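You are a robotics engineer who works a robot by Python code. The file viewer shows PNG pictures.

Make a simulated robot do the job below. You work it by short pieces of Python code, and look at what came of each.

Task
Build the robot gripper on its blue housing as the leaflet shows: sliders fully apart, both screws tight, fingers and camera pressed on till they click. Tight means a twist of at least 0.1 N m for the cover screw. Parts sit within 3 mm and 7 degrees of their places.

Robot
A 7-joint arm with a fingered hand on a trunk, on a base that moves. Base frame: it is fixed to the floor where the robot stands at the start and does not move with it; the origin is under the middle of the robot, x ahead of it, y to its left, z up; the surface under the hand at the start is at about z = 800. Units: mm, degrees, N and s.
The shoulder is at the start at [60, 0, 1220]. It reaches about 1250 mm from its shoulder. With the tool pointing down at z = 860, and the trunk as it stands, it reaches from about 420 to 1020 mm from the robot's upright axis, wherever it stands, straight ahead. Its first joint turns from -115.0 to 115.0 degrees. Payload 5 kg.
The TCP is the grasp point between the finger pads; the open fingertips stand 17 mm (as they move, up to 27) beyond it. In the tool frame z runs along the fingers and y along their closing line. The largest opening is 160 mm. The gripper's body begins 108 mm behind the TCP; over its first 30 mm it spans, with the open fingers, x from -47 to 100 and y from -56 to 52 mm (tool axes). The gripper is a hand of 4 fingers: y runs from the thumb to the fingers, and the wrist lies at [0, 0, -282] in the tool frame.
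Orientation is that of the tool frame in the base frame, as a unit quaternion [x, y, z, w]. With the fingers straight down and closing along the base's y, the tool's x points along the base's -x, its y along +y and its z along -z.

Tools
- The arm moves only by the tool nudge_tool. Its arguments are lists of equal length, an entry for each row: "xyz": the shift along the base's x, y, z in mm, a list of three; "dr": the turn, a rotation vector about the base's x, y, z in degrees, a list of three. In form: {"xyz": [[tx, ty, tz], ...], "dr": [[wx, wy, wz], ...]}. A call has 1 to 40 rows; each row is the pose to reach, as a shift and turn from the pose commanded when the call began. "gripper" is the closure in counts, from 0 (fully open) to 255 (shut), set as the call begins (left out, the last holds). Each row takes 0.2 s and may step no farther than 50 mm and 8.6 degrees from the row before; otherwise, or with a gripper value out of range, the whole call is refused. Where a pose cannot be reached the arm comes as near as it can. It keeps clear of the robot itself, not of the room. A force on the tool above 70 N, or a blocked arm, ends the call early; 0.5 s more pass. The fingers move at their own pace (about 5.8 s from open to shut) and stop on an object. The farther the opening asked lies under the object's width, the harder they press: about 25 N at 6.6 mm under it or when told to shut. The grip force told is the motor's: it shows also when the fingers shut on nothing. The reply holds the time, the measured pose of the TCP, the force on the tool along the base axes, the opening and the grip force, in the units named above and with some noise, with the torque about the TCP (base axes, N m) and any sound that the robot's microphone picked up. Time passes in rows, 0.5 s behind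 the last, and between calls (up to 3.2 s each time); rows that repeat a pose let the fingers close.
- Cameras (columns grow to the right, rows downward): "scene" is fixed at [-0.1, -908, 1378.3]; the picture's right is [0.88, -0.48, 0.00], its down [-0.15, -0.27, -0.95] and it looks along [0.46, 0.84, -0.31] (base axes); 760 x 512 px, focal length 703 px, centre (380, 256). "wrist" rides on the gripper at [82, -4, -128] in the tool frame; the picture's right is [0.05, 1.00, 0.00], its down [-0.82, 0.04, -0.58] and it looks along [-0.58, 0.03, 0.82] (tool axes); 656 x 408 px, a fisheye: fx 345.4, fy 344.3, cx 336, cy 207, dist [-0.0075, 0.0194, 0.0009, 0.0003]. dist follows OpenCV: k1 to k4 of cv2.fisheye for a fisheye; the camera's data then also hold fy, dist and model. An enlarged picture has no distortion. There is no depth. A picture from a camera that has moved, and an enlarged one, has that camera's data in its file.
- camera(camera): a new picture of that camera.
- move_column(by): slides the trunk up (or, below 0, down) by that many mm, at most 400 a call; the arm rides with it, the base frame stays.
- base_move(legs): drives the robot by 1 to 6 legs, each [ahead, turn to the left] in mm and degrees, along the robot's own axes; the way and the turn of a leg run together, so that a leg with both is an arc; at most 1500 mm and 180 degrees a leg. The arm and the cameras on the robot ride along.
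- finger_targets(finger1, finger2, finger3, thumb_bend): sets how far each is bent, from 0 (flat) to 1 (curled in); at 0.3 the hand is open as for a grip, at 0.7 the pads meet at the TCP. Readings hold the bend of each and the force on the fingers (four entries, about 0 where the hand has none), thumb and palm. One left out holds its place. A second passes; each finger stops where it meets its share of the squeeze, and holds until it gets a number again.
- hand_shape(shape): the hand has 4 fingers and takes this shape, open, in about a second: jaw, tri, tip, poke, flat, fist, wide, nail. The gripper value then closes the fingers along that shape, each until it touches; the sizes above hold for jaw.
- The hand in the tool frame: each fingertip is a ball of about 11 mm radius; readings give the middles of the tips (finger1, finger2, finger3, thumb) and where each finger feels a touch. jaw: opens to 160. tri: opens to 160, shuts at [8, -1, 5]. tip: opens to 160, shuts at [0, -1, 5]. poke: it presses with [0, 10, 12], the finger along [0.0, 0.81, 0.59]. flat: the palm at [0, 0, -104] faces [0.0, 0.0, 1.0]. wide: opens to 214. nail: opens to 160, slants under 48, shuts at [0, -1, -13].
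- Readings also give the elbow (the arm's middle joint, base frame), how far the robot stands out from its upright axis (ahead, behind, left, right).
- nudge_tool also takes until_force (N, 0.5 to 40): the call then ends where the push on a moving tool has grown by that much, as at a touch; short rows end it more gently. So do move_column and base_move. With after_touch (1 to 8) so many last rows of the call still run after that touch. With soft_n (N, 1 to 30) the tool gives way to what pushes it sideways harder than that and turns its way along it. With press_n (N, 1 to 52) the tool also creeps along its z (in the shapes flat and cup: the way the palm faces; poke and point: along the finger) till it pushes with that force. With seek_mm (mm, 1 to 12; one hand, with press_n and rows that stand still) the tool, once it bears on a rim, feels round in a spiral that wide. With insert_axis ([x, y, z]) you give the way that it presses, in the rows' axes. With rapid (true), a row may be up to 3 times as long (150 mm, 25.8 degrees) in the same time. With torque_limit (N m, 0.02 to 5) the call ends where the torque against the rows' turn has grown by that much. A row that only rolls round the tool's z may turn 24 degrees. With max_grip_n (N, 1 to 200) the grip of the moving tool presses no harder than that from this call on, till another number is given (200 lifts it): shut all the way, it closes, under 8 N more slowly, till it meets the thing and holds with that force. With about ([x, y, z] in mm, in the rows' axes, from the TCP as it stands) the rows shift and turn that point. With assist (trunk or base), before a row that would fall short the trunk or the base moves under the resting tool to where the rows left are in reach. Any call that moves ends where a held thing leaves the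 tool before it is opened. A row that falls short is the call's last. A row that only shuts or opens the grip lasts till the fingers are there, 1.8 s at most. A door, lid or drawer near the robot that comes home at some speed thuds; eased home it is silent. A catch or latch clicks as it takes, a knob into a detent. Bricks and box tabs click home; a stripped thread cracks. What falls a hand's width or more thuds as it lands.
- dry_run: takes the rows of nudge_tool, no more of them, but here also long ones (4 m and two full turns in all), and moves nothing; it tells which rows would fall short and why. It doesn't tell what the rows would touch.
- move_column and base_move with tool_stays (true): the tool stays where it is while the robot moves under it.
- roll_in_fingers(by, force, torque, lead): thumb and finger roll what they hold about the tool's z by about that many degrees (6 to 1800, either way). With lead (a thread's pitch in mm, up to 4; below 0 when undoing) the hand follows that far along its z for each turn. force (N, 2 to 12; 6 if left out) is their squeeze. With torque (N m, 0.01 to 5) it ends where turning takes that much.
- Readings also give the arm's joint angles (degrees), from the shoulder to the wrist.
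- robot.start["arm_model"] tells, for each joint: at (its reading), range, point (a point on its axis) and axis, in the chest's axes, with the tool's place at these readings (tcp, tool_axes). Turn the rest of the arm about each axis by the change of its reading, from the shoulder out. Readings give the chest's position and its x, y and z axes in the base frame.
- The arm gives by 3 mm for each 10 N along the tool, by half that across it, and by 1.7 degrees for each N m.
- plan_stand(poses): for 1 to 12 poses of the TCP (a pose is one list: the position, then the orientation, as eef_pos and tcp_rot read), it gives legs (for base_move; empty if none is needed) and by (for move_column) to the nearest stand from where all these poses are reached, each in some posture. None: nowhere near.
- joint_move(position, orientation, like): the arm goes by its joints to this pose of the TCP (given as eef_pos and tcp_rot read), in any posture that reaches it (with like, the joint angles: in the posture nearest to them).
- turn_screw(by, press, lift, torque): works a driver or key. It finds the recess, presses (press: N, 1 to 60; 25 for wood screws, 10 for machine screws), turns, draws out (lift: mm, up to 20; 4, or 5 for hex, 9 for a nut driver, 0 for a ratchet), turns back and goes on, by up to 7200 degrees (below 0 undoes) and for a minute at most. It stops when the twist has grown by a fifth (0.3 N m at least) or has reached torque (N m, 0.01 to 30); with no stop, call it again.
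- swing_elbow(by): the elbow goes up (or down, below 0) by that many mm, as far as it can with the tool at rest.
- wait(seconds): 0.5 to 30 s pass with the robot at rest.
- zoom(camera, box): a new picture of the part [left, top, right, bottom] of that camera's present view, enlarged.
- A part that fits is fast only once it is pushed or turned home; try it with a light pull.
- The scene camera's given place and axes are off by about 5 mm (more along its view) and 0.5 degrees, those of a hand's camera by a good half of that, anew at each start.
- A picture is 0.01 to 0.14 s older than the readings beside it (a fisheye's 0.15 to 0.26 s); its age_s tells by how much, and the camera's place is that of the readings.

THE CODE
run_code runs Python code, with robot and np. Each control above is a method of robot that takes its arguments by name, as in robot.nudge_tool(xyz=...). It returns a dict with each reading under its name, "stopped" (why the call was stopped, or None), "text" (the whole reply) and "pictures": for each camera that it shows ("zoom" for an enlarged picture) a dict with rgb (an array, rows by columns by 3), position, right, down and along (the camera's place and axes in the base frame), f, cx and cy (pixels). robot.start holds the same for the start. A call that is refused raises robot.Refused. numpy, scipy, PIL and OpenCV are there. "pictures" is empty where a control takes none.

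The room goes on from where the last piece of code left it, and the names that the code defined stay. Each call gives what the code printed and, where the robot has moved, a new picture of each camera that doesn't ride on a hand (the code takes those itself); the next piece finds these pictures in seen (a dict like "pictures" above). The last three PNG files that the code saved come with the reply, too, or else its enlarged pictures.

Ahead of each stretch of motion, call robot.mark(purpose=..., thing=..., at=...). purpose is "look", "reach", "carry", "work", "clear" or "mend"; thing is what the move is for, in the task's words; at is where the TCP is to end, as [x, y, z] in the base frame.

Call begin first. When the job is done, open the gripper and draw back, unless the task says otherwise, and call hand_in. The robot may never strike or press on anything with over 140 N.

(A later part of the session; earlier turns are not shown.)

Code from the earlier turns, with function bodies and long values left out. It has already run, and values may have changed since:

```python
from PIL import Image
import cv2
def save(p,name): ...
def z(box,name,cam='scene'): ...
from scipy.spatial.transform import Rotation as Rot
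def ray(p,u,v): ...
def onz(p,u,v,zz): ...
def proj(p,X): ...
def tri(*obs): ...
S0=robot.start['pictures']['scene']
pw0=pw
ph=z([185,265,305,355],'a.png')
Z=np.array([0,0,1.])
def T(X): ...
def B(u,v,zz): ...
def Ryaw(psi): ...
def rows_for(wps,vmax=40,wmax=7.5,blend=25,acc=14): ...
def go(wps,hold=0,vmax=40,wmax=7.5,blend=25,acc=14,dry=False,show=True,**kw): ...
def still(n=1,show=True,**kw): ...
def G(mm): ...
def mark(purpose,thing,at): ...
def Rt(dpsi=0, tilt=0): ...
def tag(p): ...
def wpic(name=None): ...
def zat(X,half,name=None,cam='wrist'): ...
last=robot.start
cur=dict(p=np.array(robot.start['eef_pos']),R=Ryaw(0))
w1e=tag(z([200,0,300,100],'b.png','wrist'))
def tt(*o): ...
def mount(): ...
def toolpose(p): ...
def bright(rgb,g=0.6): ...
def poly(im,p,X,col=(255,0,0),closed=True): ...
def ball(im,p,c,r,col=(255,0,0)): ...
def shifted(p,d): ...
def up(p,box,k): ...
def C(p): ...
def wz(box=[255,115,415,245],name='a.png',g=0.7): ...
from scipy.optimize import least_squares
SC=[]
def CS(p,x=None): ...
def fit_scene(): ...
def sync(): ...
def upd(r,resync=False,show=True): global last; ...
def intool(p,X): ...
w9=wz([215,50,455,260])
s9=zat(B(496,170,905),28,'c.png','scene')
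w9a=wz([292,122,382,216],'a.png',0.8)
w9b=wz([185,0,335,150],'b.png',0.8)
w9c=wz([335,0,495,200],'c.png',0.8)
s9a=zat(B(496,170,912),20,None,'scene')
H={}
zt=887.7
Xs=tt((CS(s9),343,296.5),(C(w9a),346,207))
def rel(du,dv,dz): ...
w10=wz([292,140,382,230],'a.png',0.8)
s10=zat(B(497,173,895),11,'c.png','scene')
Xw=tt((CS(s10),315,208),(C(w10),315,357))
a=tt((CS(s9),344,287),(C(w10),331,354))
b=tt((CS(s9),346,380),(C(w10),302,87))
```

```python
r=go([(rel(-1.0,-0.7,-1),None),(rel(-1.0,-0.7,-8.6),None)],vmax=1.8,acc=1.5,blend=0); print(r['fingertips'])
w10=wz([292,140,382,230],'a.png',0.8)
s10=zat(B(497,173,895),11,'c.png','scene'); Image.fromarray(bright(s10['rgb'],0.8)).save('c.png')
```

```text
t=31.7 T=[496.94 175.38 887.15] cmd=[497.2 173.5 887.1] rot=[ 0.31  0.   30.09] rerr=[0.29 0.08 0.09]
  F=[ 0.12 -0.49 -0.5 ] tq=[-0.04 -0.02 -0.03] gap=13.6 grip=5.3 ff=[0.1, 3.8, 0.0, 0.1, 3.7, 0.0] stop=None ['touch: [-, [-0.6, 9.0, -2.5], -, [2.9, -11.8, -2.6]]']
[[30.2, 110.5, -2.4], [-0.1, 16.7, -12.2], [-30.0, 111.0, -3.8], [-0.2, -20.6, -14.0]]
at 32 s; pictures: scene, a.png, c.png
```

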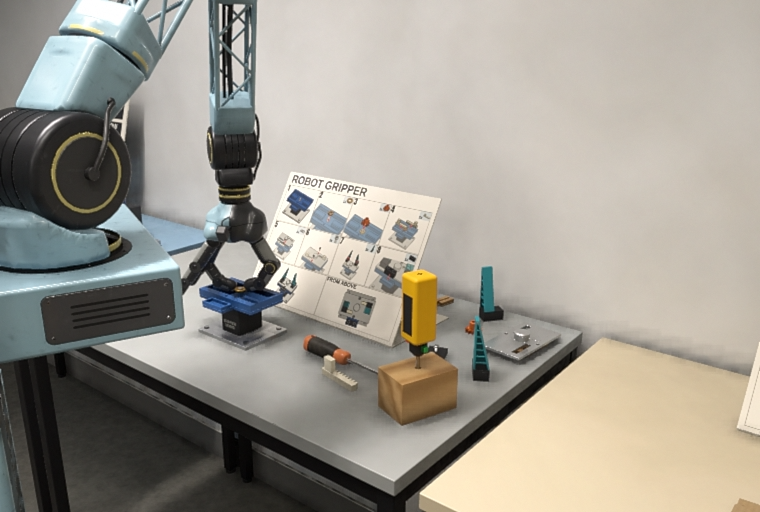

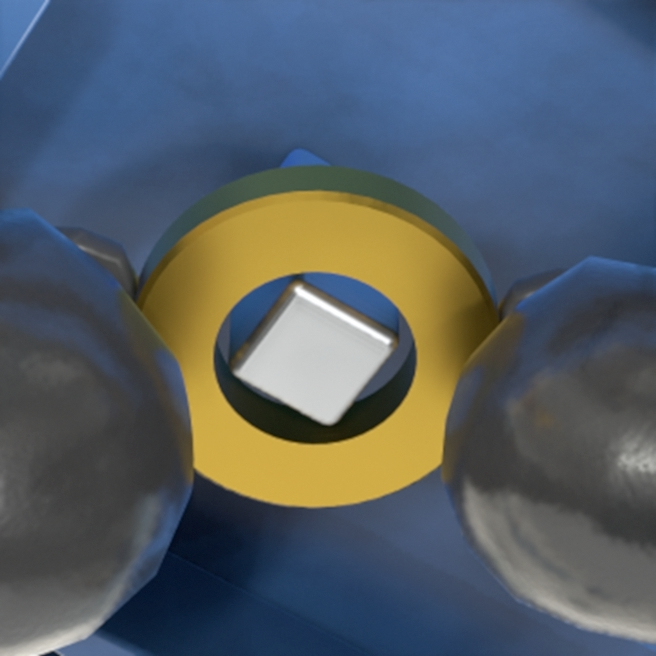

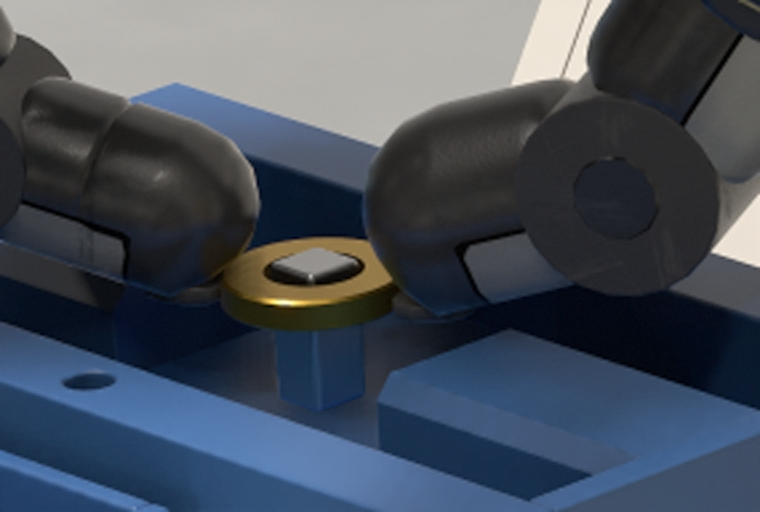

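```python
r=go([(rel(0,0,-2),None)],show=False)
mark('clear','washer',B(497,173,960))
r=still(1,gripper=G(22),max_grip_n=200)
w10=wz([292,120,382,210],'a.png',0.8)
s10=zat(B(497,173,890),11,'c.png','scene'); Image.fromarray(bright(s10['rgb'],0.8)).save('c.png')
def sqang(P):
    P=np.array([T(p) for p in P]); c=P.mean(0); a=np.arctan2(P[:,1]-c[1],P[:,0]-c[0])
    return c,np.degrees(np.angle(np.mean(np.exp(4j*(a-np.pi/4))))/4),np.mean(np.linalg.norm(P-c,axis=1))*2**.5
print(sqang([onz(C(w1e),*uv,822.5) for uv in [(305,14),(337,48),(317,82),(284,50)]]))
print(sqang([onz(C(pw0),*uv,822.5) for uv in [(368,418),(382,425),(375,439),(361,431)]]))
print(sqang([onz(C(w9a),*uv,892.4) for uv in [(410,196),(336,148),(282,218),(358,266)]]))
print('screws',T(onz(C(pw0),286,85,822)),T(onz(C(pw0),323,154,822)))
sg=zat(B(785,-188,812),9,'b.png','scene')
```

```text
t=33.5 T=[498.6 175.2 885. ] cmd=[497.2 173.5 885.1] rot=[ 0.25  0.09 30.11] rerr=[0.22 0.15 0.11]
  F=[0.58 0.08 0.9 ] tq=[-0.02 -0.   -0.02] gap=21.1 grip=0.0 ff=[0.1, 0.1, 0.0, 0.1, 0.0, 0.0] stop=None ['mean force: [0.59, -0.14, 0.13]']
(array([ 784.66, -187.74,  822.5 ]), np.float64(-39.89068714285353), np.float64(8.481943765770437))
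(array([ 785.08, -189.  ,  822.5 ]), np.float64(-42.439540257188504), np.float64(8.643120331264582))
(array([497.47, 173.45, 892.4 ]), np.float64(-1.6223943952092914), np.float64(7.4153007000553375))
screws [ 615.65 -201.38  822.  ] [ 647.56 -190.74  822.  ]
at 34 s; pictures: scene, a.png, c.png, b.png
```

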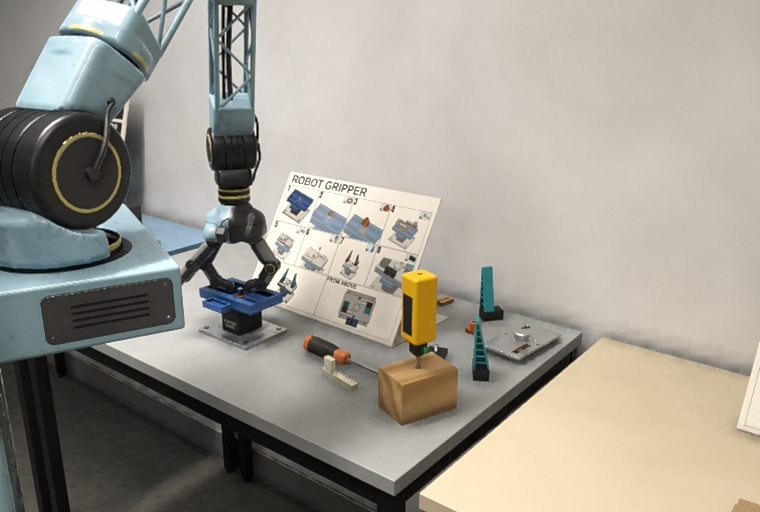

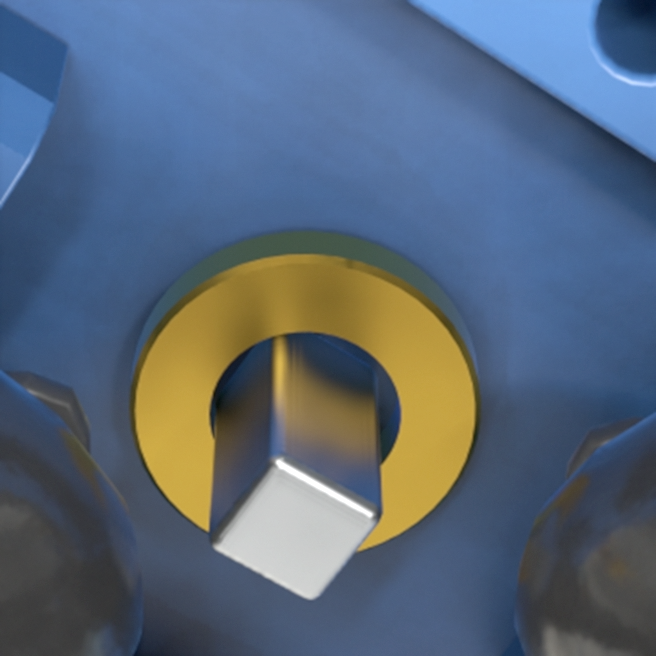

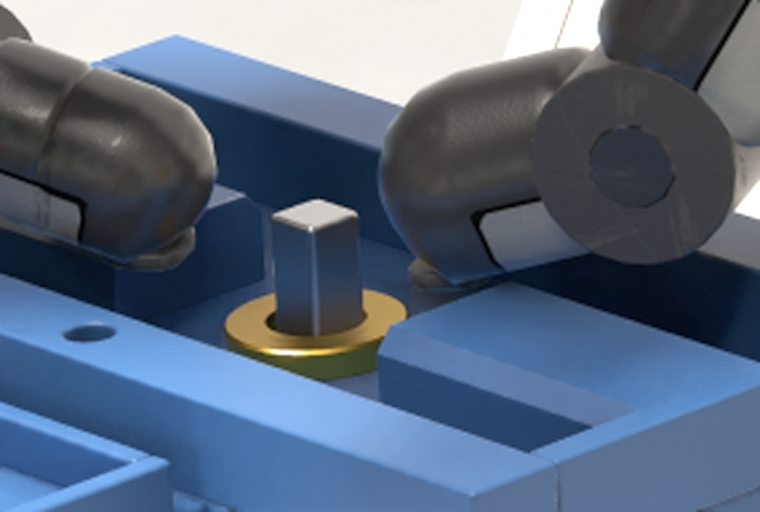

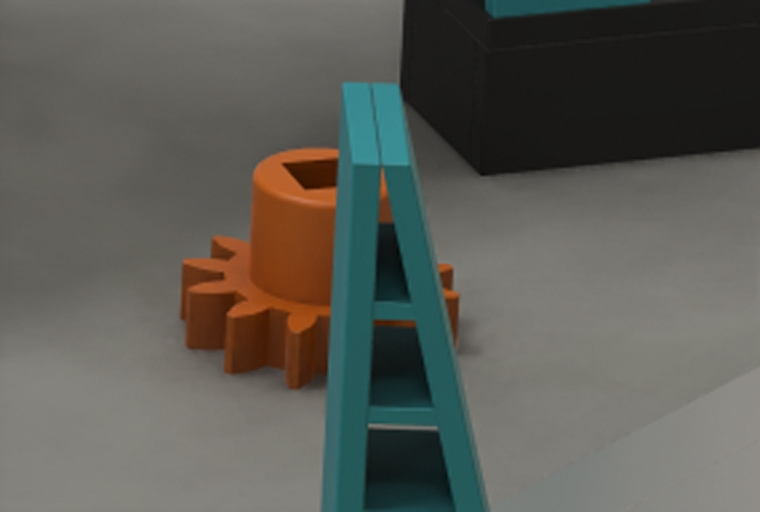

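```python
def hand_pts(gap=40,shape='tip'):
    P=[]
    def cap(a,b,r,n=6):
        for t in np.linspace(0,1,n): P.append(list(np.array(a)*(1-t)+np.array(b)*t)+[r])
    for x in (-30,0,30):
        if x!=0 and shape!='jaw':
            cap([x,40,-108],[x,125,-15],13,10); cap([x,40,-108],[x,108,-2],12,10)
        else:
            y=gap/2+11; cap([x,40,-108],[x,48+gap*0.17,-50],14); cap([x,48+gap*.17,-50],[x,y,6],12)
    y=-gap/2-13; cap([0,-40,-108],[0,-60-gap*.14,-55],18); cap([0,-60-gap*.14,-55],[0,y,4],14)
    for x in (-28,0,28):
        for y in (-36,0,36): cap([x,y,-122],[x*.8,y*.8,-150],21,2)
    cap([50,0,-130],[85,-4,-131],16,3); cap([0,0,-160],[0,0,-230],36,4); P.append([0,0,-282,62])
    return np.array(P)
def obox(c,h,yaw=0,pitch=0): return (B(*c),np.array(h,float),Rot.from_euler('z',23.2+yaw,degrees=True)*Rot.from_euler('y',pitch,degrees=True))
OBS=dict(leaf=obox((695,100,937),(3,211,154),0.8,29.6),foot=obox((718,98,802),(101,211,3),0.8),wall=obox((1042,0,1000),(100,2000,1000)),
 g1=obox((745,-30,850),(40,3,50)),g2=obox((750,225,850),(40,3,50)),
 f2=obox((867,-181,856),(22,14,56),-38),f1=obox((618,-296,856),(22,14,56),20),drv=obox((482,-258,950),(24,24,88)),blk=obox((482,-258,833),(55,40,33)),
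 hous=obox((497.4,173.4,878),(42,75,10)),cover=obox((784,-294,812),(75,42,4),-6),screws=obox((631,-196,811),(34,18,11),18),table=obox((600,190,790),(320,545,10)))
def clearance(wps,gap=40,shape='tip',extra=None,blend=25,skip=()):
    xyz,dr,_,_=rows_for(wps,6,1.1,blend,6); HP=hand_pts(gap,shape)
    if extra is not None: HP=np.r_[HP,extra]
    out={}
    for a,b in zip(xyz,dr):
        R=Rot.from_rotvec(np.radians(b))*cur['R']; X=cur['p']+a+R.apply(HP[:,:3])
        for n,(c,h,Ro) in OBS.items():
            if n in skip: continue
            q=np.abs(Ro.inv().apply(X-c))-h; d=np.linalg.norm(np.maximum(q,0),axis=1)+np.minimum(q.max(1),0)-HP[:,3]
            i=d.argmin()
            if n not in out or d[i]<out[n][0]: out[n]=(round(d[i],1),np.round(T(cur['p']+a)).tolist(),np.round(HP[i,:3]).tolist())
    for n,v in sorted(out.items(),key=lambda kv:kv[1][0])[:5]: print('  clr',n,v)
r=go([(B(497,173,945),None)],show=False)
mark('reach','gear',B(785,-188,826))
r=upd(robot.hand_shape(shape='tip'),show=False)
wps=[(B(530,90,1040),Rt(20)),(B(660,-200,1090),Rt(0)),(B(775,-275,1060),Rt(-5)),(B(785,-265,950),None),(B(785,-187.5,875),None),(B(785,-187.5,850),None)]
clearance(wps,gap=80,blend=40)
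```

```text
clr leaf (np.float64(6.6), [730.0, -246.0, 1072.0], [-30.0, 125.0, -15.0])
  clr g1 (np.float64(14.4), [785.0, -188.0, 850.0], [30.0, 125.0, -15.0])
  clr cover (np.float64(18.0), [785.0, -188.0, 850.0], [0.0, -53.0, 4.0])
  clr f2 (np.float64(30.7), [785.0, -246.0, 933.0], [-30.0, 108.0, -2.0])
  clr table (np.float64(32.0), [785.0, -188.0, 850.0], [0.0, 51.0, 6.0])
at 36 s; pictures: scene
```

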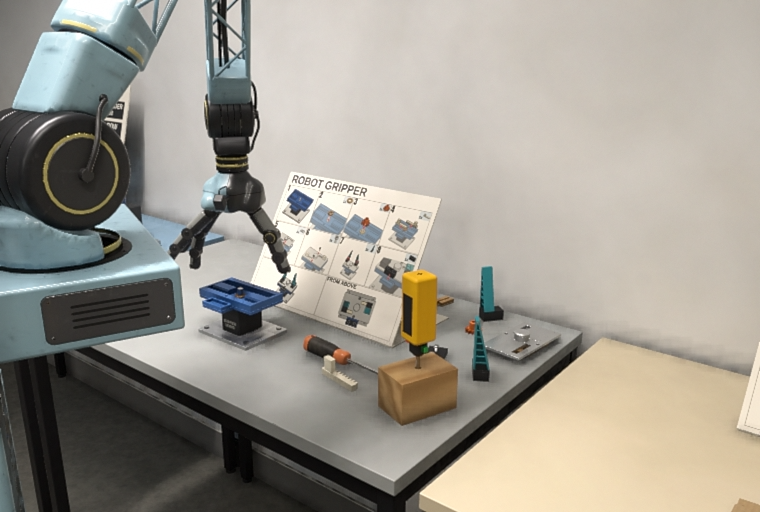

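```python
wps=[(B(530,90,1040),Rt(20)),(B(650,-245,1075),Rt(0)),(B(780,-285,1020),Rt(-5)),(B(785,-255,945),None),(B(785,-187.5,878),None),(B(785,-187.5,850),None)]
clearance(wps,gap=60,blend=40)
r=go(wps,blend=40,gripper=G(30),hold=1); print(r['fingertips'])
w11=wz([285,95,385,205],'a.png',0.8)
W11=wpic('b.png')
s11=zat(B(785,-188,830),16,'c.png','scene')
```

```text
clr g1 (np.float64(14.4), [785.0, -188.0, 850.0], [30.0, 125.0, -15.0])
  clr leaf (np.float64(20.9), [717.0, -265.0, 1047.0], [-30.0, 125.0, -15.0])
  clr cover (np.float64(22.6), [785.0, -188.0, 850.0], [0.0, -43.0, 4.0])
  clr table (np.float64(32.0), [785.0, -188.0, 850.0], [0.0, 41.0, 6.0])
  clr f2 (np.float64(33.2), [785.0, -239.0, 930.0], [-30.0, 108.0, -2.0])
t=41.0 T=[ 784.96 -185.49  850.32] cmd=[ 785.  -187.5  850. ] rot=[ 0.17 -0.07 -4.99] rerr=[ 0.17 -0.08  0.01]
  F=[-0.01 -0.54 -0.2 ] tq=[-0.03  0.02  0.01] gap=29.5 grip=0.0 ff=[0.0, 0.1, 0.1, 0.1, 0.1, 0.0] stop=None []
[[30.6, 123.9, -13.7], [0.4, 25.4, 6.9], [-30.5, 122.2, -12.7], [0.0, -28.0, 4.4]]
at 41 s; pictures: scene, a.png, b.png, c.png
```

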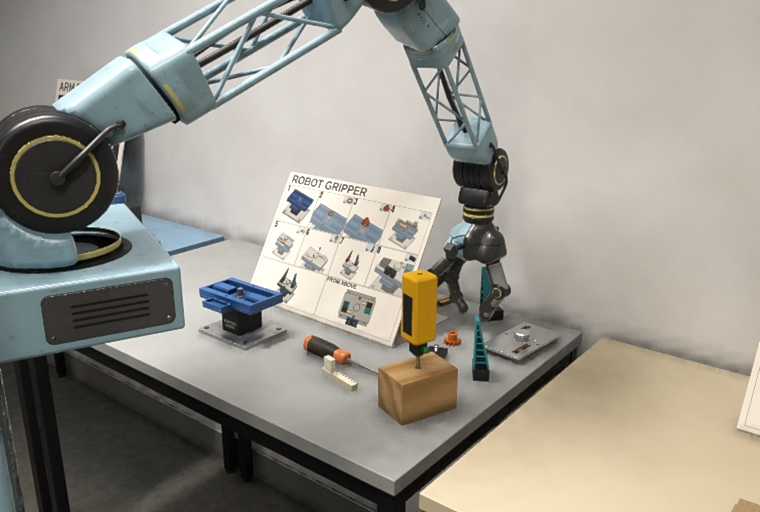

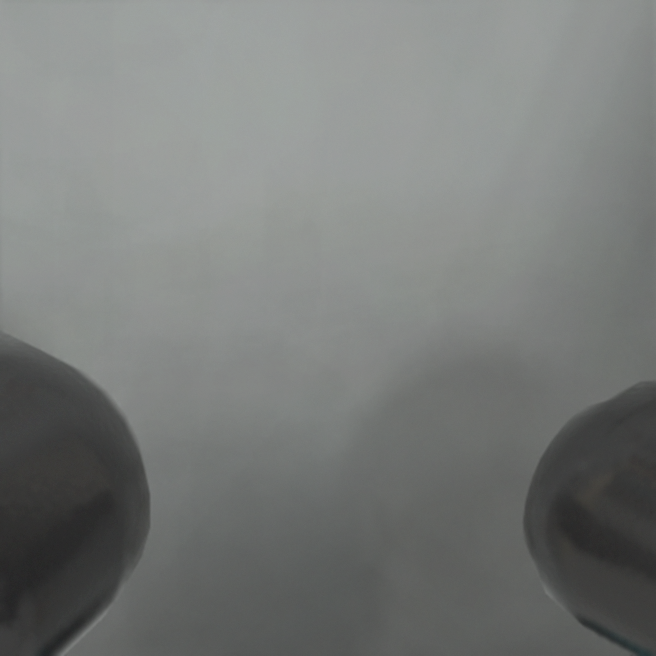

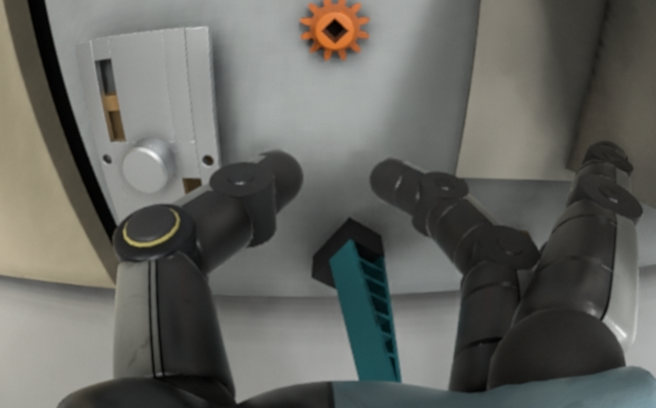

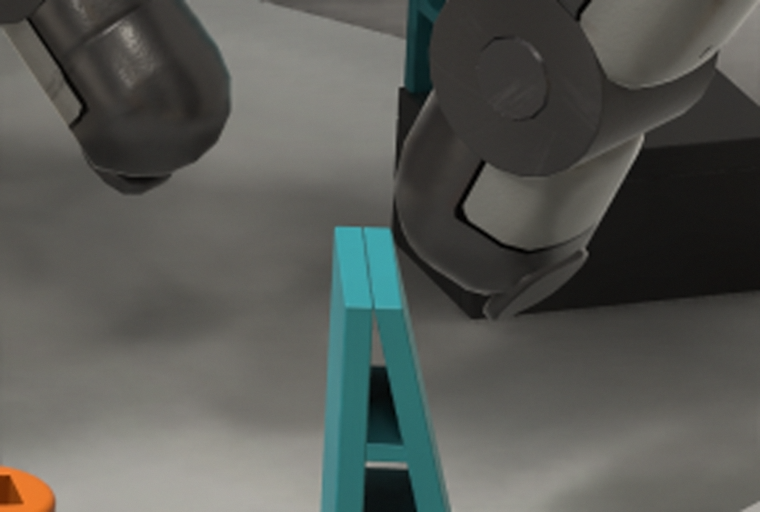

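```python
w12=wz([290,0,380,80],'a.png',0.8)
s12=zat(B(712,-183,812),10,'c.png','scene')
print(T(onz(C(W11),335,29,822.3)))
S1=robot.camera(camera='scene')['pictures']['scene']
d=np.abs(S1['rgb'].astype(int)-S0['rgb'].astype(int)).sum(2)[250:440,180:600]
Image.fromarray(cv2.resize(np.clip(d*2,0,255).astype(np.uint8),None,fx=2,fy=2)).save('b.png')
print(last['text'])
```

```text
[ 720.71 -183.41  822.3 ]
time: 41.0
eef_pos: [795.7, 138.2, 851.1]
tcp_rot: [-0.158, 0.987, 0.002, 0.001]
wrist_force: [0.2, -0.5, -0.2]
torque: [-0.04, 0.01, 0.01]
finger_gap: 29.5
grasp_force: 0.0
shape: tip
bend: [0.02, 0.63, 0.02, 0.63]
finger forces: [0.0, 0.1, 0.1, 0.1, 0.1, 0.0]
fingertips: [[30.6, 123.9, -13.7], [0.4, 25.4, 6.9], [-30.5, 122.2, -12.7], [0.0, -28.0, 4.4]]
joint angles: [0.3, 56.1, 16.3, 87.7, -21.3, 39.1, -82.5]
elbow: [500.0, 7.6, 1462.7]
joints allow a turn about the tool's z of: [310.0, -110.0]
trunk travel left (down, up): [-575.0, 415.0]
robot x, y, heading: [2.6, 3.6, -0.1]
stands out: [863.0, 310.0, 350.0, 350.0]
chest position: [0.0, -0.1, 1221.1]
chest axes: [[1.0, 0.0, -0.0003], [0.0, 1.0, -0.0001], [0.0003, 0.0001, 1.0]]
at 41 s; pictures: a.png, c.png, b.png
```

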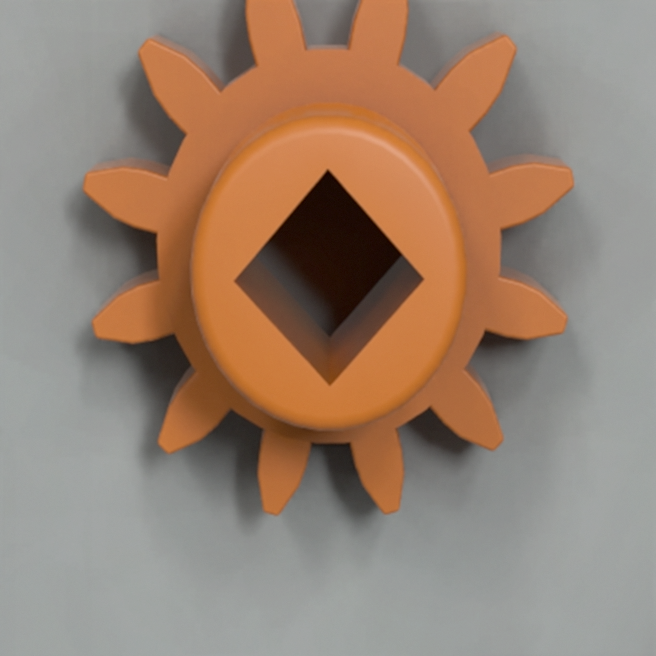

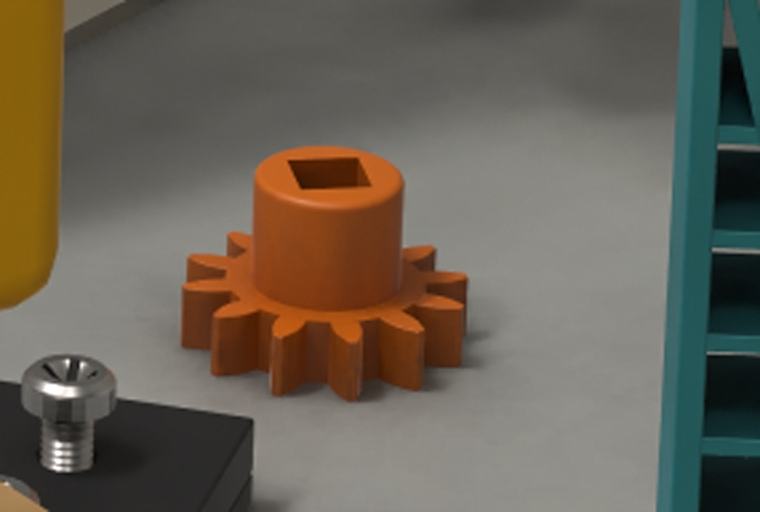

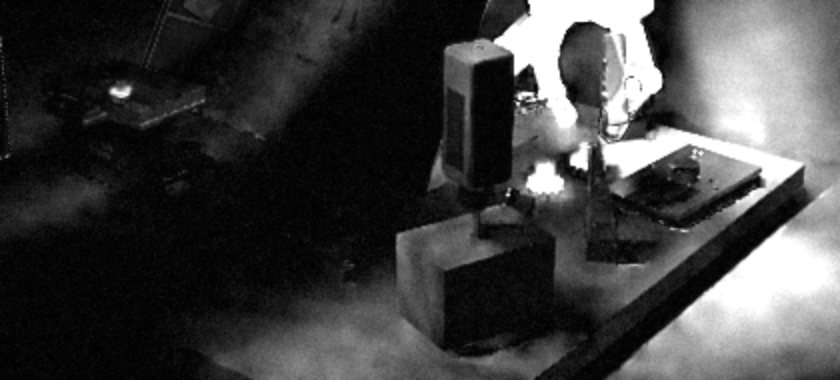

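```python
cs=[(328,169),(425,278),(330,386),(233,281)]
print(sqang([onz(C(w12),*uv,822.3) for uv in cs]))
Xg=tt((C(w12),329,279),(CS(s12),329.5,174))
tt((C(w12),233,281),(CS(s12),371,187))
print('tooth',T(onz(C(w12),84,183,808.4)),T(onz(C(w12),566,323,808.4)),np.linalg.norm(onz(C(w12),84,183,808.4)-onz(C(w12),566,323,808.4)))
print(T(onz(C(w12),191,280,821)),T(onz(C(w12),466,278,821)))
print('gusset',T(onz(C(W11),569,170,804)),T(onz(C(W11),457,178,804)))
for dp in (-15,-25):
    clearance([(B(730,-184,850),Rt(dp)),(B(720.7,-184,845),None),(B(720.7,-184,826),None)],gap=26,blend=10)
```

```text
(array([ 721.67, -183.39,  822.3 ]), np.float64(43.59278016902159), np.float64(8.666318446430472))
[ 720.83 -181.49  817.91] [2.29, 2.29]
[ 720.59 -187.7   818.11] [2.43, 2.43]
tooth [ 716.75 -199.93  808.4 ] [ 726.41 -166.85  808.4 ] 34.46165897705603
[ 721.5  -192.31  821.  ] [ 722.02 -174.55  821.  ]
gusset [804.72 -26.48 804.  ] [ 810.66 -111.49  804.  ]
  clr leaf (np.float64(-0.4), [722.0, -184.0, 842.0], [30.0, 59.0, -87.0])
  clr table (np.float64(8.0), [721.0, -184.0, 826.0], [0.0, 24.0, 6.0])
  clr g1 (np.float64(9.5), [721.0, -184.0, 826.0], [30.0, 125.0, -15.0])
  clr foot (np.float64(11.0), [721.0, -184.0, 826.0], [-30.0, 108.0, -2.0])
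  clr cover (np.float64(19.2), [721.0, -184.0, 826.0], [0.0, -34.0, -8.0])
  clr leaf (np.float64(5.9), [722.0, -184.0, 843.0], [30.0, 49.0, -98.0])
  clr table (np.float64(8.0), [721.0, -184.0, 826.0], [0.0, 24.0, 6.0])
  clr foot (np.float64(11.0), [721.0, -184.0, 826.0], [-30.0, 108.0, -2.0])
  clr g1 (np.float64(11.1), [747.0, -185.0, 850.0], [30.0, 125.0, -15.0])
  clr cover (np.float64(21.6), [721.0, -184.0, 826.0], [0.0, -34.0, -8.0])
at 41 s; pictures: none, as the robot has not moved
```

```python
mark('reach','gear',B(721.5,-185,826))
wps=[(B(750,-186,848),Rt(-24)),(B(727,-185,832),Rt(-28)),(B(721.7,-184.8,828),Rt(-28))]
clearance(wps,gap=26,blend=10)
r=go(wps,vmax=20,wmax=5,acc=7,blend=10,gripper=G(26),hold=1); print(r['fingertips'])
w13=wz([275,115,395,235],'a.png',0.8)
s13=zat(B(721,-185,818),11,'c.png','scene')
```

```text
clr leaf (np.float64(8.4), [722.0, -185.0, 828.0], [28.0, 36.0, -122.0])
  clr table (np.float64(10.0), [722.0, -185.0, 828.0], [0.0, 24.0, 6.0])
  clr g1 (np.float64(12.2), [767.0, -187.0, 849.0], [30.0, 125.0, -15.0])
  clr foot (np.float64(13.0), [722.0, -185.0, 828.0], [-30.0, 108.0, -2.0])
  clr cover (np.float64(22.8), [722.0, -185.0, 828.0], [0.0, -34.0, -8.0])
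t=43.1 T=[ 721.16 -186.86  827.58] cmd=[ 721.7 -184.8  828. ] rot=[ -0.02  -0.26 -27.74] rerr=[-0.08 -0.24  0.26]
  F=[ 0.16 -1.16 -0.4 ] tq=[-0.01 -0.01  0.02] gap=25.7 grip=0.0 ff=[0.1, 0.1, 0.0, 0.0, 0.1, 0.1] stop=None []
[[29.5, 122.9, -12.7], [0.0, 23.1, 6.4], [-29.3, 122.2, -11.9], [-0.2, -26.0, 4.2]]
at 43 s; pictures: scene, a.png, c.png
```

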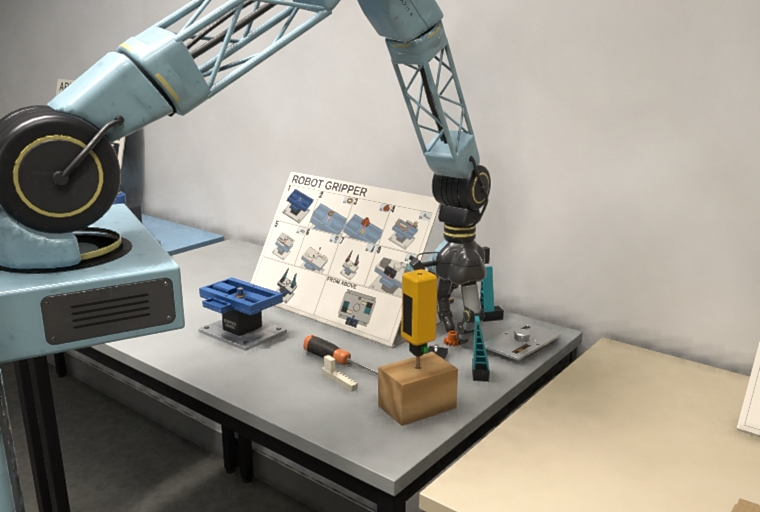

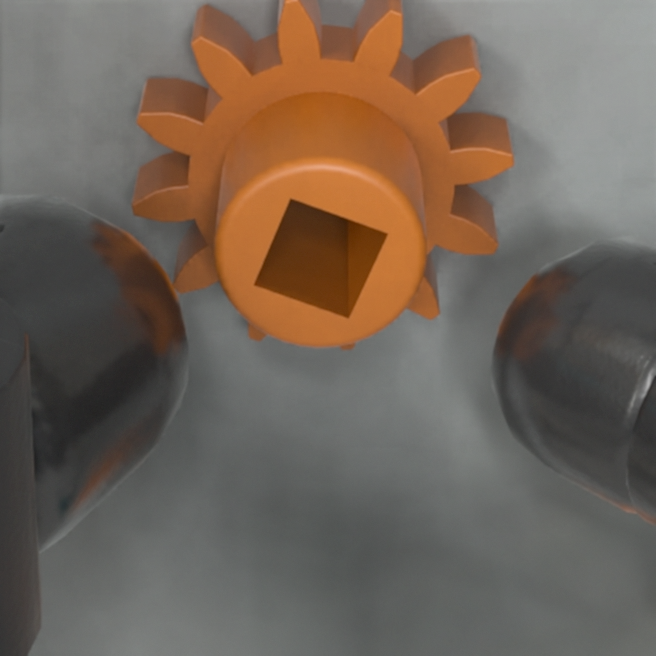

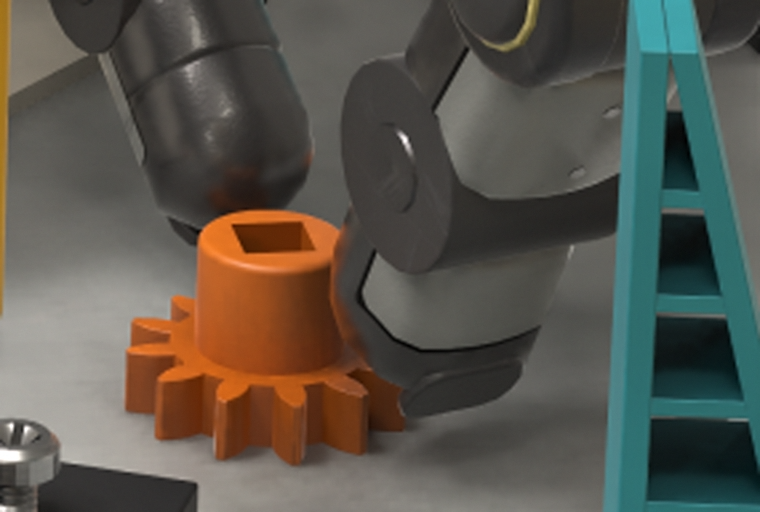

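```python
print(T(onz(CS(s12),329.5,174,822.3)),T(onz(CS(s13),273.5,238,822.3)))
X=onz(C(w13),320,258,822.3); print(T(X),intool(w13,X))
tt((C(w13),320,258),(CS(s13),273.5,238))
tt((C(w13),320,258),(C(w12),329,279))
q=CS(s13); im=bright(q['rgb']); tp,tR=toolpose(w13)
ball(im,q,tp+tR.apply([0,23.6,6.2]),11); ball(im,q,tp+tR.apply([0,-26,4.1]),13)
Image.fromarray(im).save('b.png')
q=C(w13); im=bright(q['rgb'])
ball(im,q,tp+tR.apply([0,23.6,6.2]),11); ball(im,q,tp+tR.apply([0,-26,4.1]),13)
Image.fromarray(im).save('a.png')
W13=wpic('c.png')
```

```text
[ 710.91 -184.87  822.3 ] [ 710.91 -184.87  822.3 ]
[ 712.26 -183.81  822.3 ] [ 9.32 -1.45  5.24]
[ 712.57 -183.94  821.49] [0.08, 0.08]
[ 722.13 -185.68  804.5 ] [2.61, 2.61]
at 43 s; pictures: b.png, a.png, c.png
```

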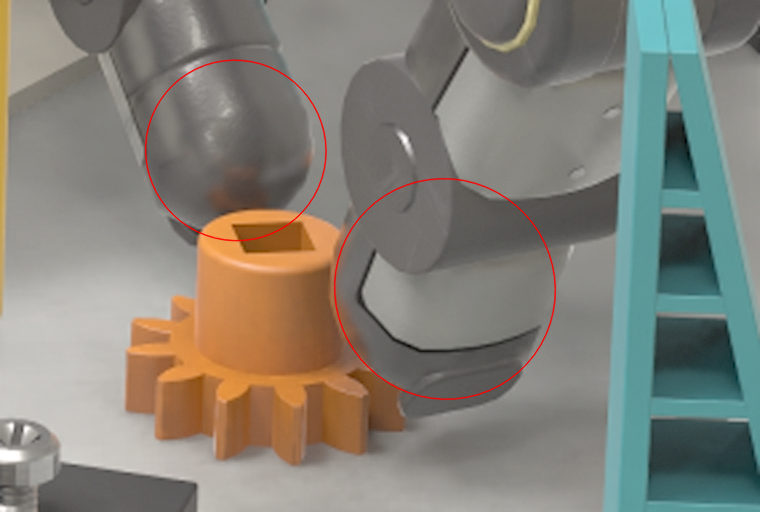

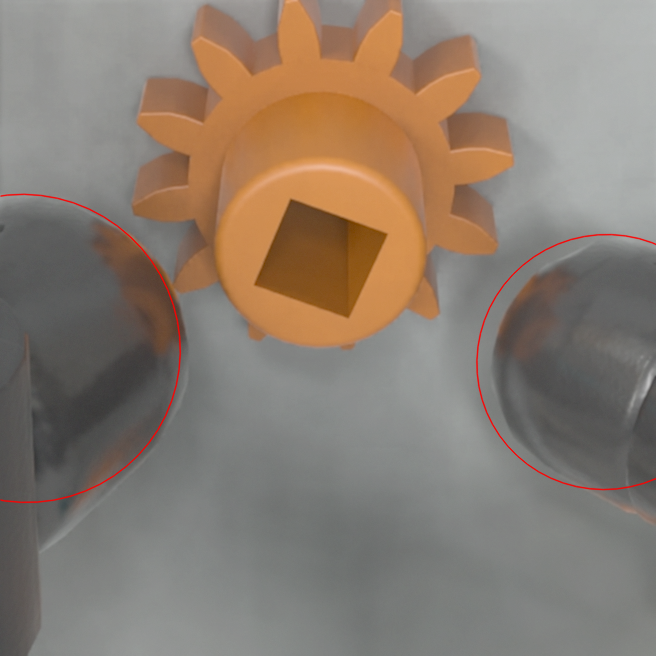

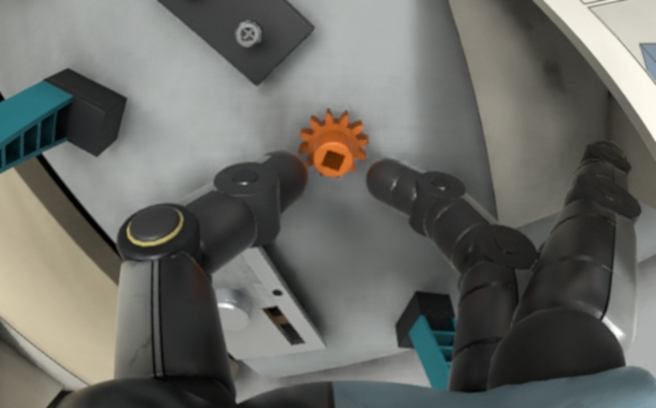

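```python
def trel(x,y,zz): return cur['p']+cur['R'].apply([x,y,zz])
r=go([(trel(9.1,-1.1,1),None),(trel(9.1,-1.1,3.2),None)],vmax=6,acc=4,blend=0)
w14=wz([275,115,395,235],'b.png',0.8)
r=still(3,gripper=255,max_grip_n=10); print(r['fingertips'])
w15=wz([275,115,395,235],'a.png',0.8)
s15=zat(B(715,-185,818),11,'c.png','scene')
```

```text
t=44.0 T=[ 713.66 -181.26  824.32] cmd=[ 713.15 -181.5   824.8 ] rot=[ -0.07  -0.34 -27.69] rerr=[-0.15 -0.31  0.31]
  F=[-0.45  0.74 -0.1 ] tq=[ 0.   -0.02  0.04] gap=25.7 grip=0.0 ff=[0.1, 0.1, 0.0, 0.1, 0.0, 0.0] stop=None []
t=45.8 T=[ 713.81 -181.26  824.67] cmd=[ 713.15 -181.5   824.8 ] rot=[ -0.05  -0.31 -27.68] rerr=[-0.12 -0.29  0.32]
  F=[-1.34 -0.08  1.  ] tq=[0.01 0.01 0.01] gap=15.3 grip=10.0 ff=[0.1, 9.5, 0.0, 0.1, 9.9, 0.1] stop=None ['mean force: [-0.1, -0.04, 0.36]', 'touch: [-, [1.5, 15.3, 15.1], -, [-0.4, -8.5, 6.7]]']
[[29.4, 103.7, 1.1], [-0.5, 19.4, 5.8], [-29.5, 104.7, 0.8], [-0.1, -18.1, 2.0]]
at 46 s; pictures: scene, b.png, a.png, c.png
```

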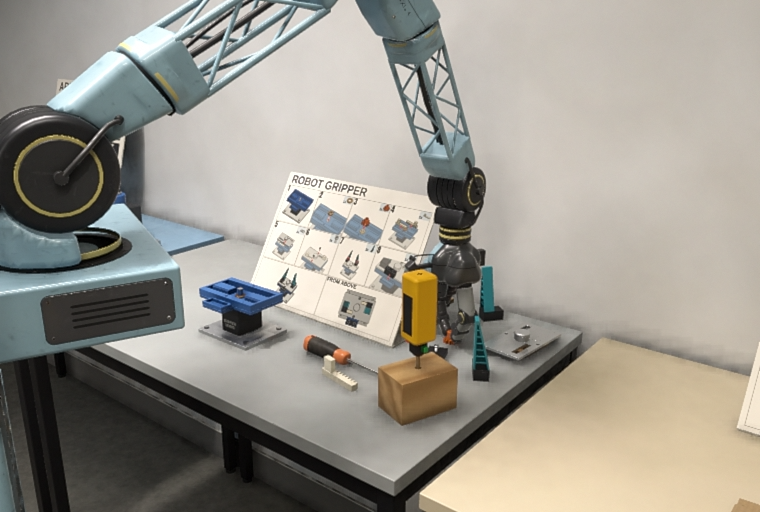

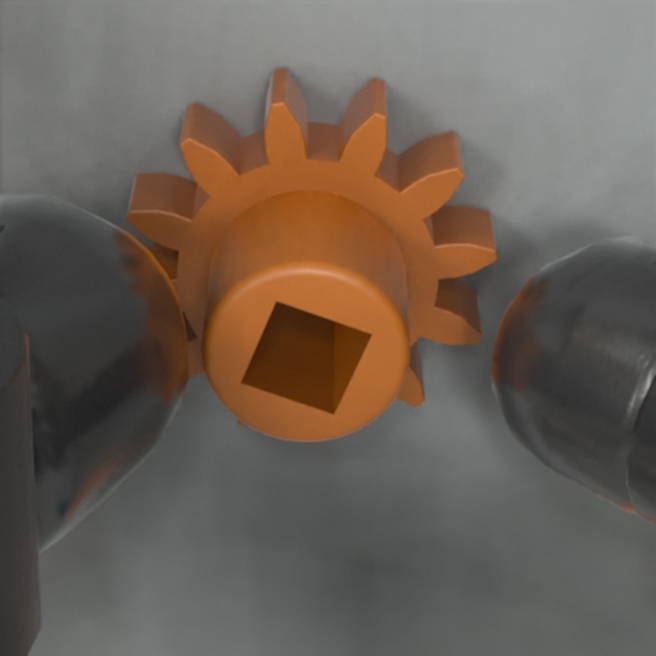

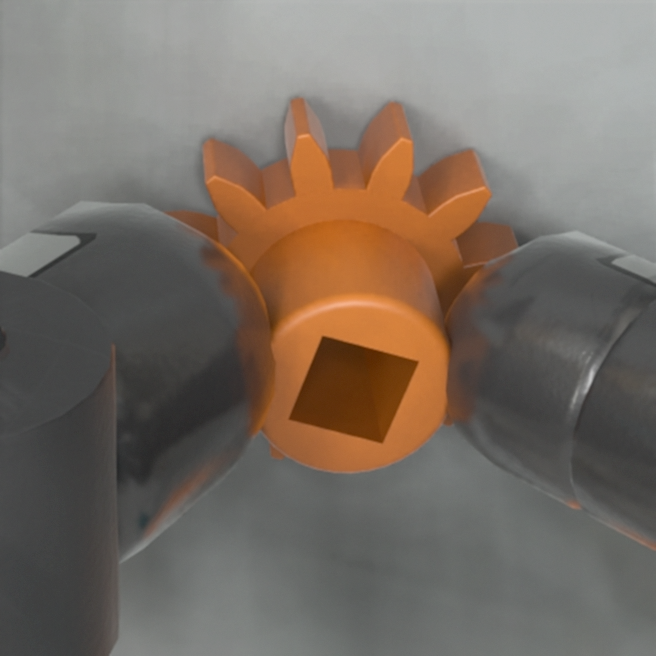

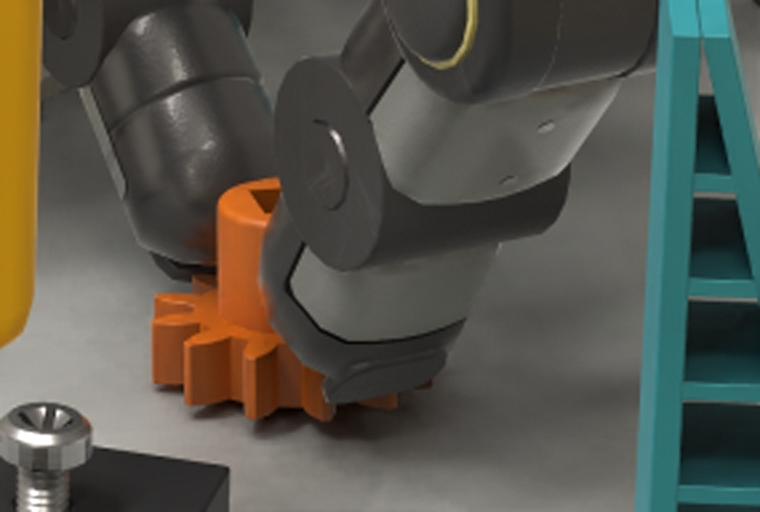

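```python
def toolcam(p):
    q=C(p); a,b=toolpose(p); o=dict(q); o['position']=b.inv().apply(q['position']-a)
    for k in ('right','down','along'): o[k]=b.inv().apply(q[k])
    return o
def pnp(obs,p0,R0,prior=None,verbose=True):
    # obs: list of (cam, model pts, pixels, sigma_px)
    def res(x):
        R=Rot.from_rotvec(np.radians(x[3:]))*R0; o=[]
        for c,M,uv,s in obs: o+=list(((np.atleast_2d(proj(c,p0+x[:3]+R.apply(np.array(M,float))))-np.array(uv))/s).ravel())
        if prior is not None: o+=list(x/np.array(prior))
        return np.array(o)
    r=least_squares(res,np.zeros(6)); sd=np.sqrt(np.diag(np.linalg.inv(r.jac.T@r.jac)))
    if verbose: print('  rms',np.sqrt(np.mean(r.fun**2)).round(2),'sd',sd)
    return p0+r.x[:3],Rot.from_rotvec(np.radians(r.x[3:]))*R0
Rflip=Rot.from_quat([0,1,0,0])  # object frame upright: x along -tool x, y along tool y, z up
def rel_e(R): return np.degrees((Rflip.inv()*R).as_euler('zyx'))
hs=4.3
gc=[(-hs,-hs,22),(-hs,hs,22),(hs,hs,22),(hs,-hs,22)]
def tooth(a,zz): return (17.3*np.cos(np.radians(a)),17.3*np.sin(np.radians(a)),zz)
R0=Rflip*Rot.from_euler('z',-18,degrees=True)
A=[270,240,210,180,150,120]
M=gc+[tooth(a,8) for a in A]+[tooth(a,0) for a in A]
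uv=[(277,301),(372,335),(334,414),(241,382),(129,217),(183,143),(273,104),(378,115),(461,170),(496,256),(135,176),(190,104),(281,68),(380,80),(457,134),(490,212)]
p,R=pnp([(toolcam(w14),M,uv,1.5)],np.array([0,0,24.]),R0); print(p,rel_e(R),p+R.apply([0,0,22]))
A=[240,210,180,150]
M=gc+[tooth(a,8) for a in A]+[tooth(a,0) for a in A]
uv=[(323,336),(419,362),(383,443),(288,418),(210,182),(301,137),(405,141),(489,191),(208,142),(298,99),(397,102),(477,151)]
p,R=pnp([(toolcam(w15),M,uv,1.5)],np.array([0,0,24.]),R0); print(p,rel_e(R),p+R.apply([0,0,22]))
```

```text
rms 0.8 sd [0.17 0.07 0.4  0.26 0.35 0.22]
[ 0.35 -2.16 26.44] [-18.45   0.81   0.24] [ 0.04 -2.25  4.44]
  rms 0.52 sd [0.22 0.12 0.56 0.37 0.5  0.35]
[-1.25  0.24 23.98] [-16.07   0.55  -4.29] [-1.46  1.88  2.05]
at 46 s; pictures: none, as the robot has not moved
```

```python
gp,gR=p,R
def Rw(yaw): return Rot.from_euler('z',23.2+yaw,degrees=True)
def hand_for(Xo,Ro,gp,gR):
    Rh=Ro*gR.inv(); return Xo-Rh.apply(gp),Rh
hp,hR=hand_for(B(497.4,173.4,905),Rw(-1),gp,gR); print(T(hp))
mark('carry','gear',hand_for(B(497.4,173.4,879),Rw(-1),gp,gR)[0])
wps=[(B(716,-185,835),None),(B(750,-215,870),Rt(-22)),(B(765,-262,950),Rt(-12)),(B(755,-285,1020),Rt(-5)),(B(650,-245,1075),Rt(0)),(B(530,110,1020),Rt(12)),(hp+30*Z,hR),(hp,hR)]
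clearance(wps,gap=16,blend=30)
r=go(wps,vmax=32,acc=6,blend=30,hold=1); print(r['fingertips'])
w16=wz([275,105,395,225],'a.png',0.8)
s16=zat(B(497,173,902),15,'c.png','scene')
```

```text
[496.5  171.06 928.89]
  clr leaf (np.float64(7.2), [716.0, -184.0, 829.0], [28.0, 36.0, -122.0])
  clr table (np.float64(11.4), [716.0, -184.0, 829.0], [0.0, 19.0, 6.0])
  clr g1 (np.float64(13.4), [716.0, -184.0, 829.0], [30.0, 125.0, -15.0])
  clr foot (np.float64(14.4), [716.0, -184.0, 829.0], [-30.0, 108.0, -2.0])
  clr hous (np.float64(21.3), [497.0, 171.0, 929.0], [0.0, -21.0, 4.0])
t=52.9 T=[496.06 172.38 929.14] cmd=[496.5  171.06 928.89] rot=[ 4.4  -0.02 14.98] rerr=[ 0.07 -0.02 -0.1 ]
  F=[ 1.22  0.56 -0.3 ] tq=[-0.   -0.01 -0.02] gap=14.4 grip=10.0 ff=[0.0, 9.9, 0.1, 0.0, 8.5, 0.1] stop=None ['touch: [-, [0.0, 9.3, 8.2], -, [-1.6, -8.4, 4.4]]']
[[30.5, 94.7, 3.9], [-0.4, 16.6, 6.2], [-30.4, 106.8, -1.4], [0.0, -19.2, 3.7]]
at 53 s; pictures: scene, a.png, c.png
```

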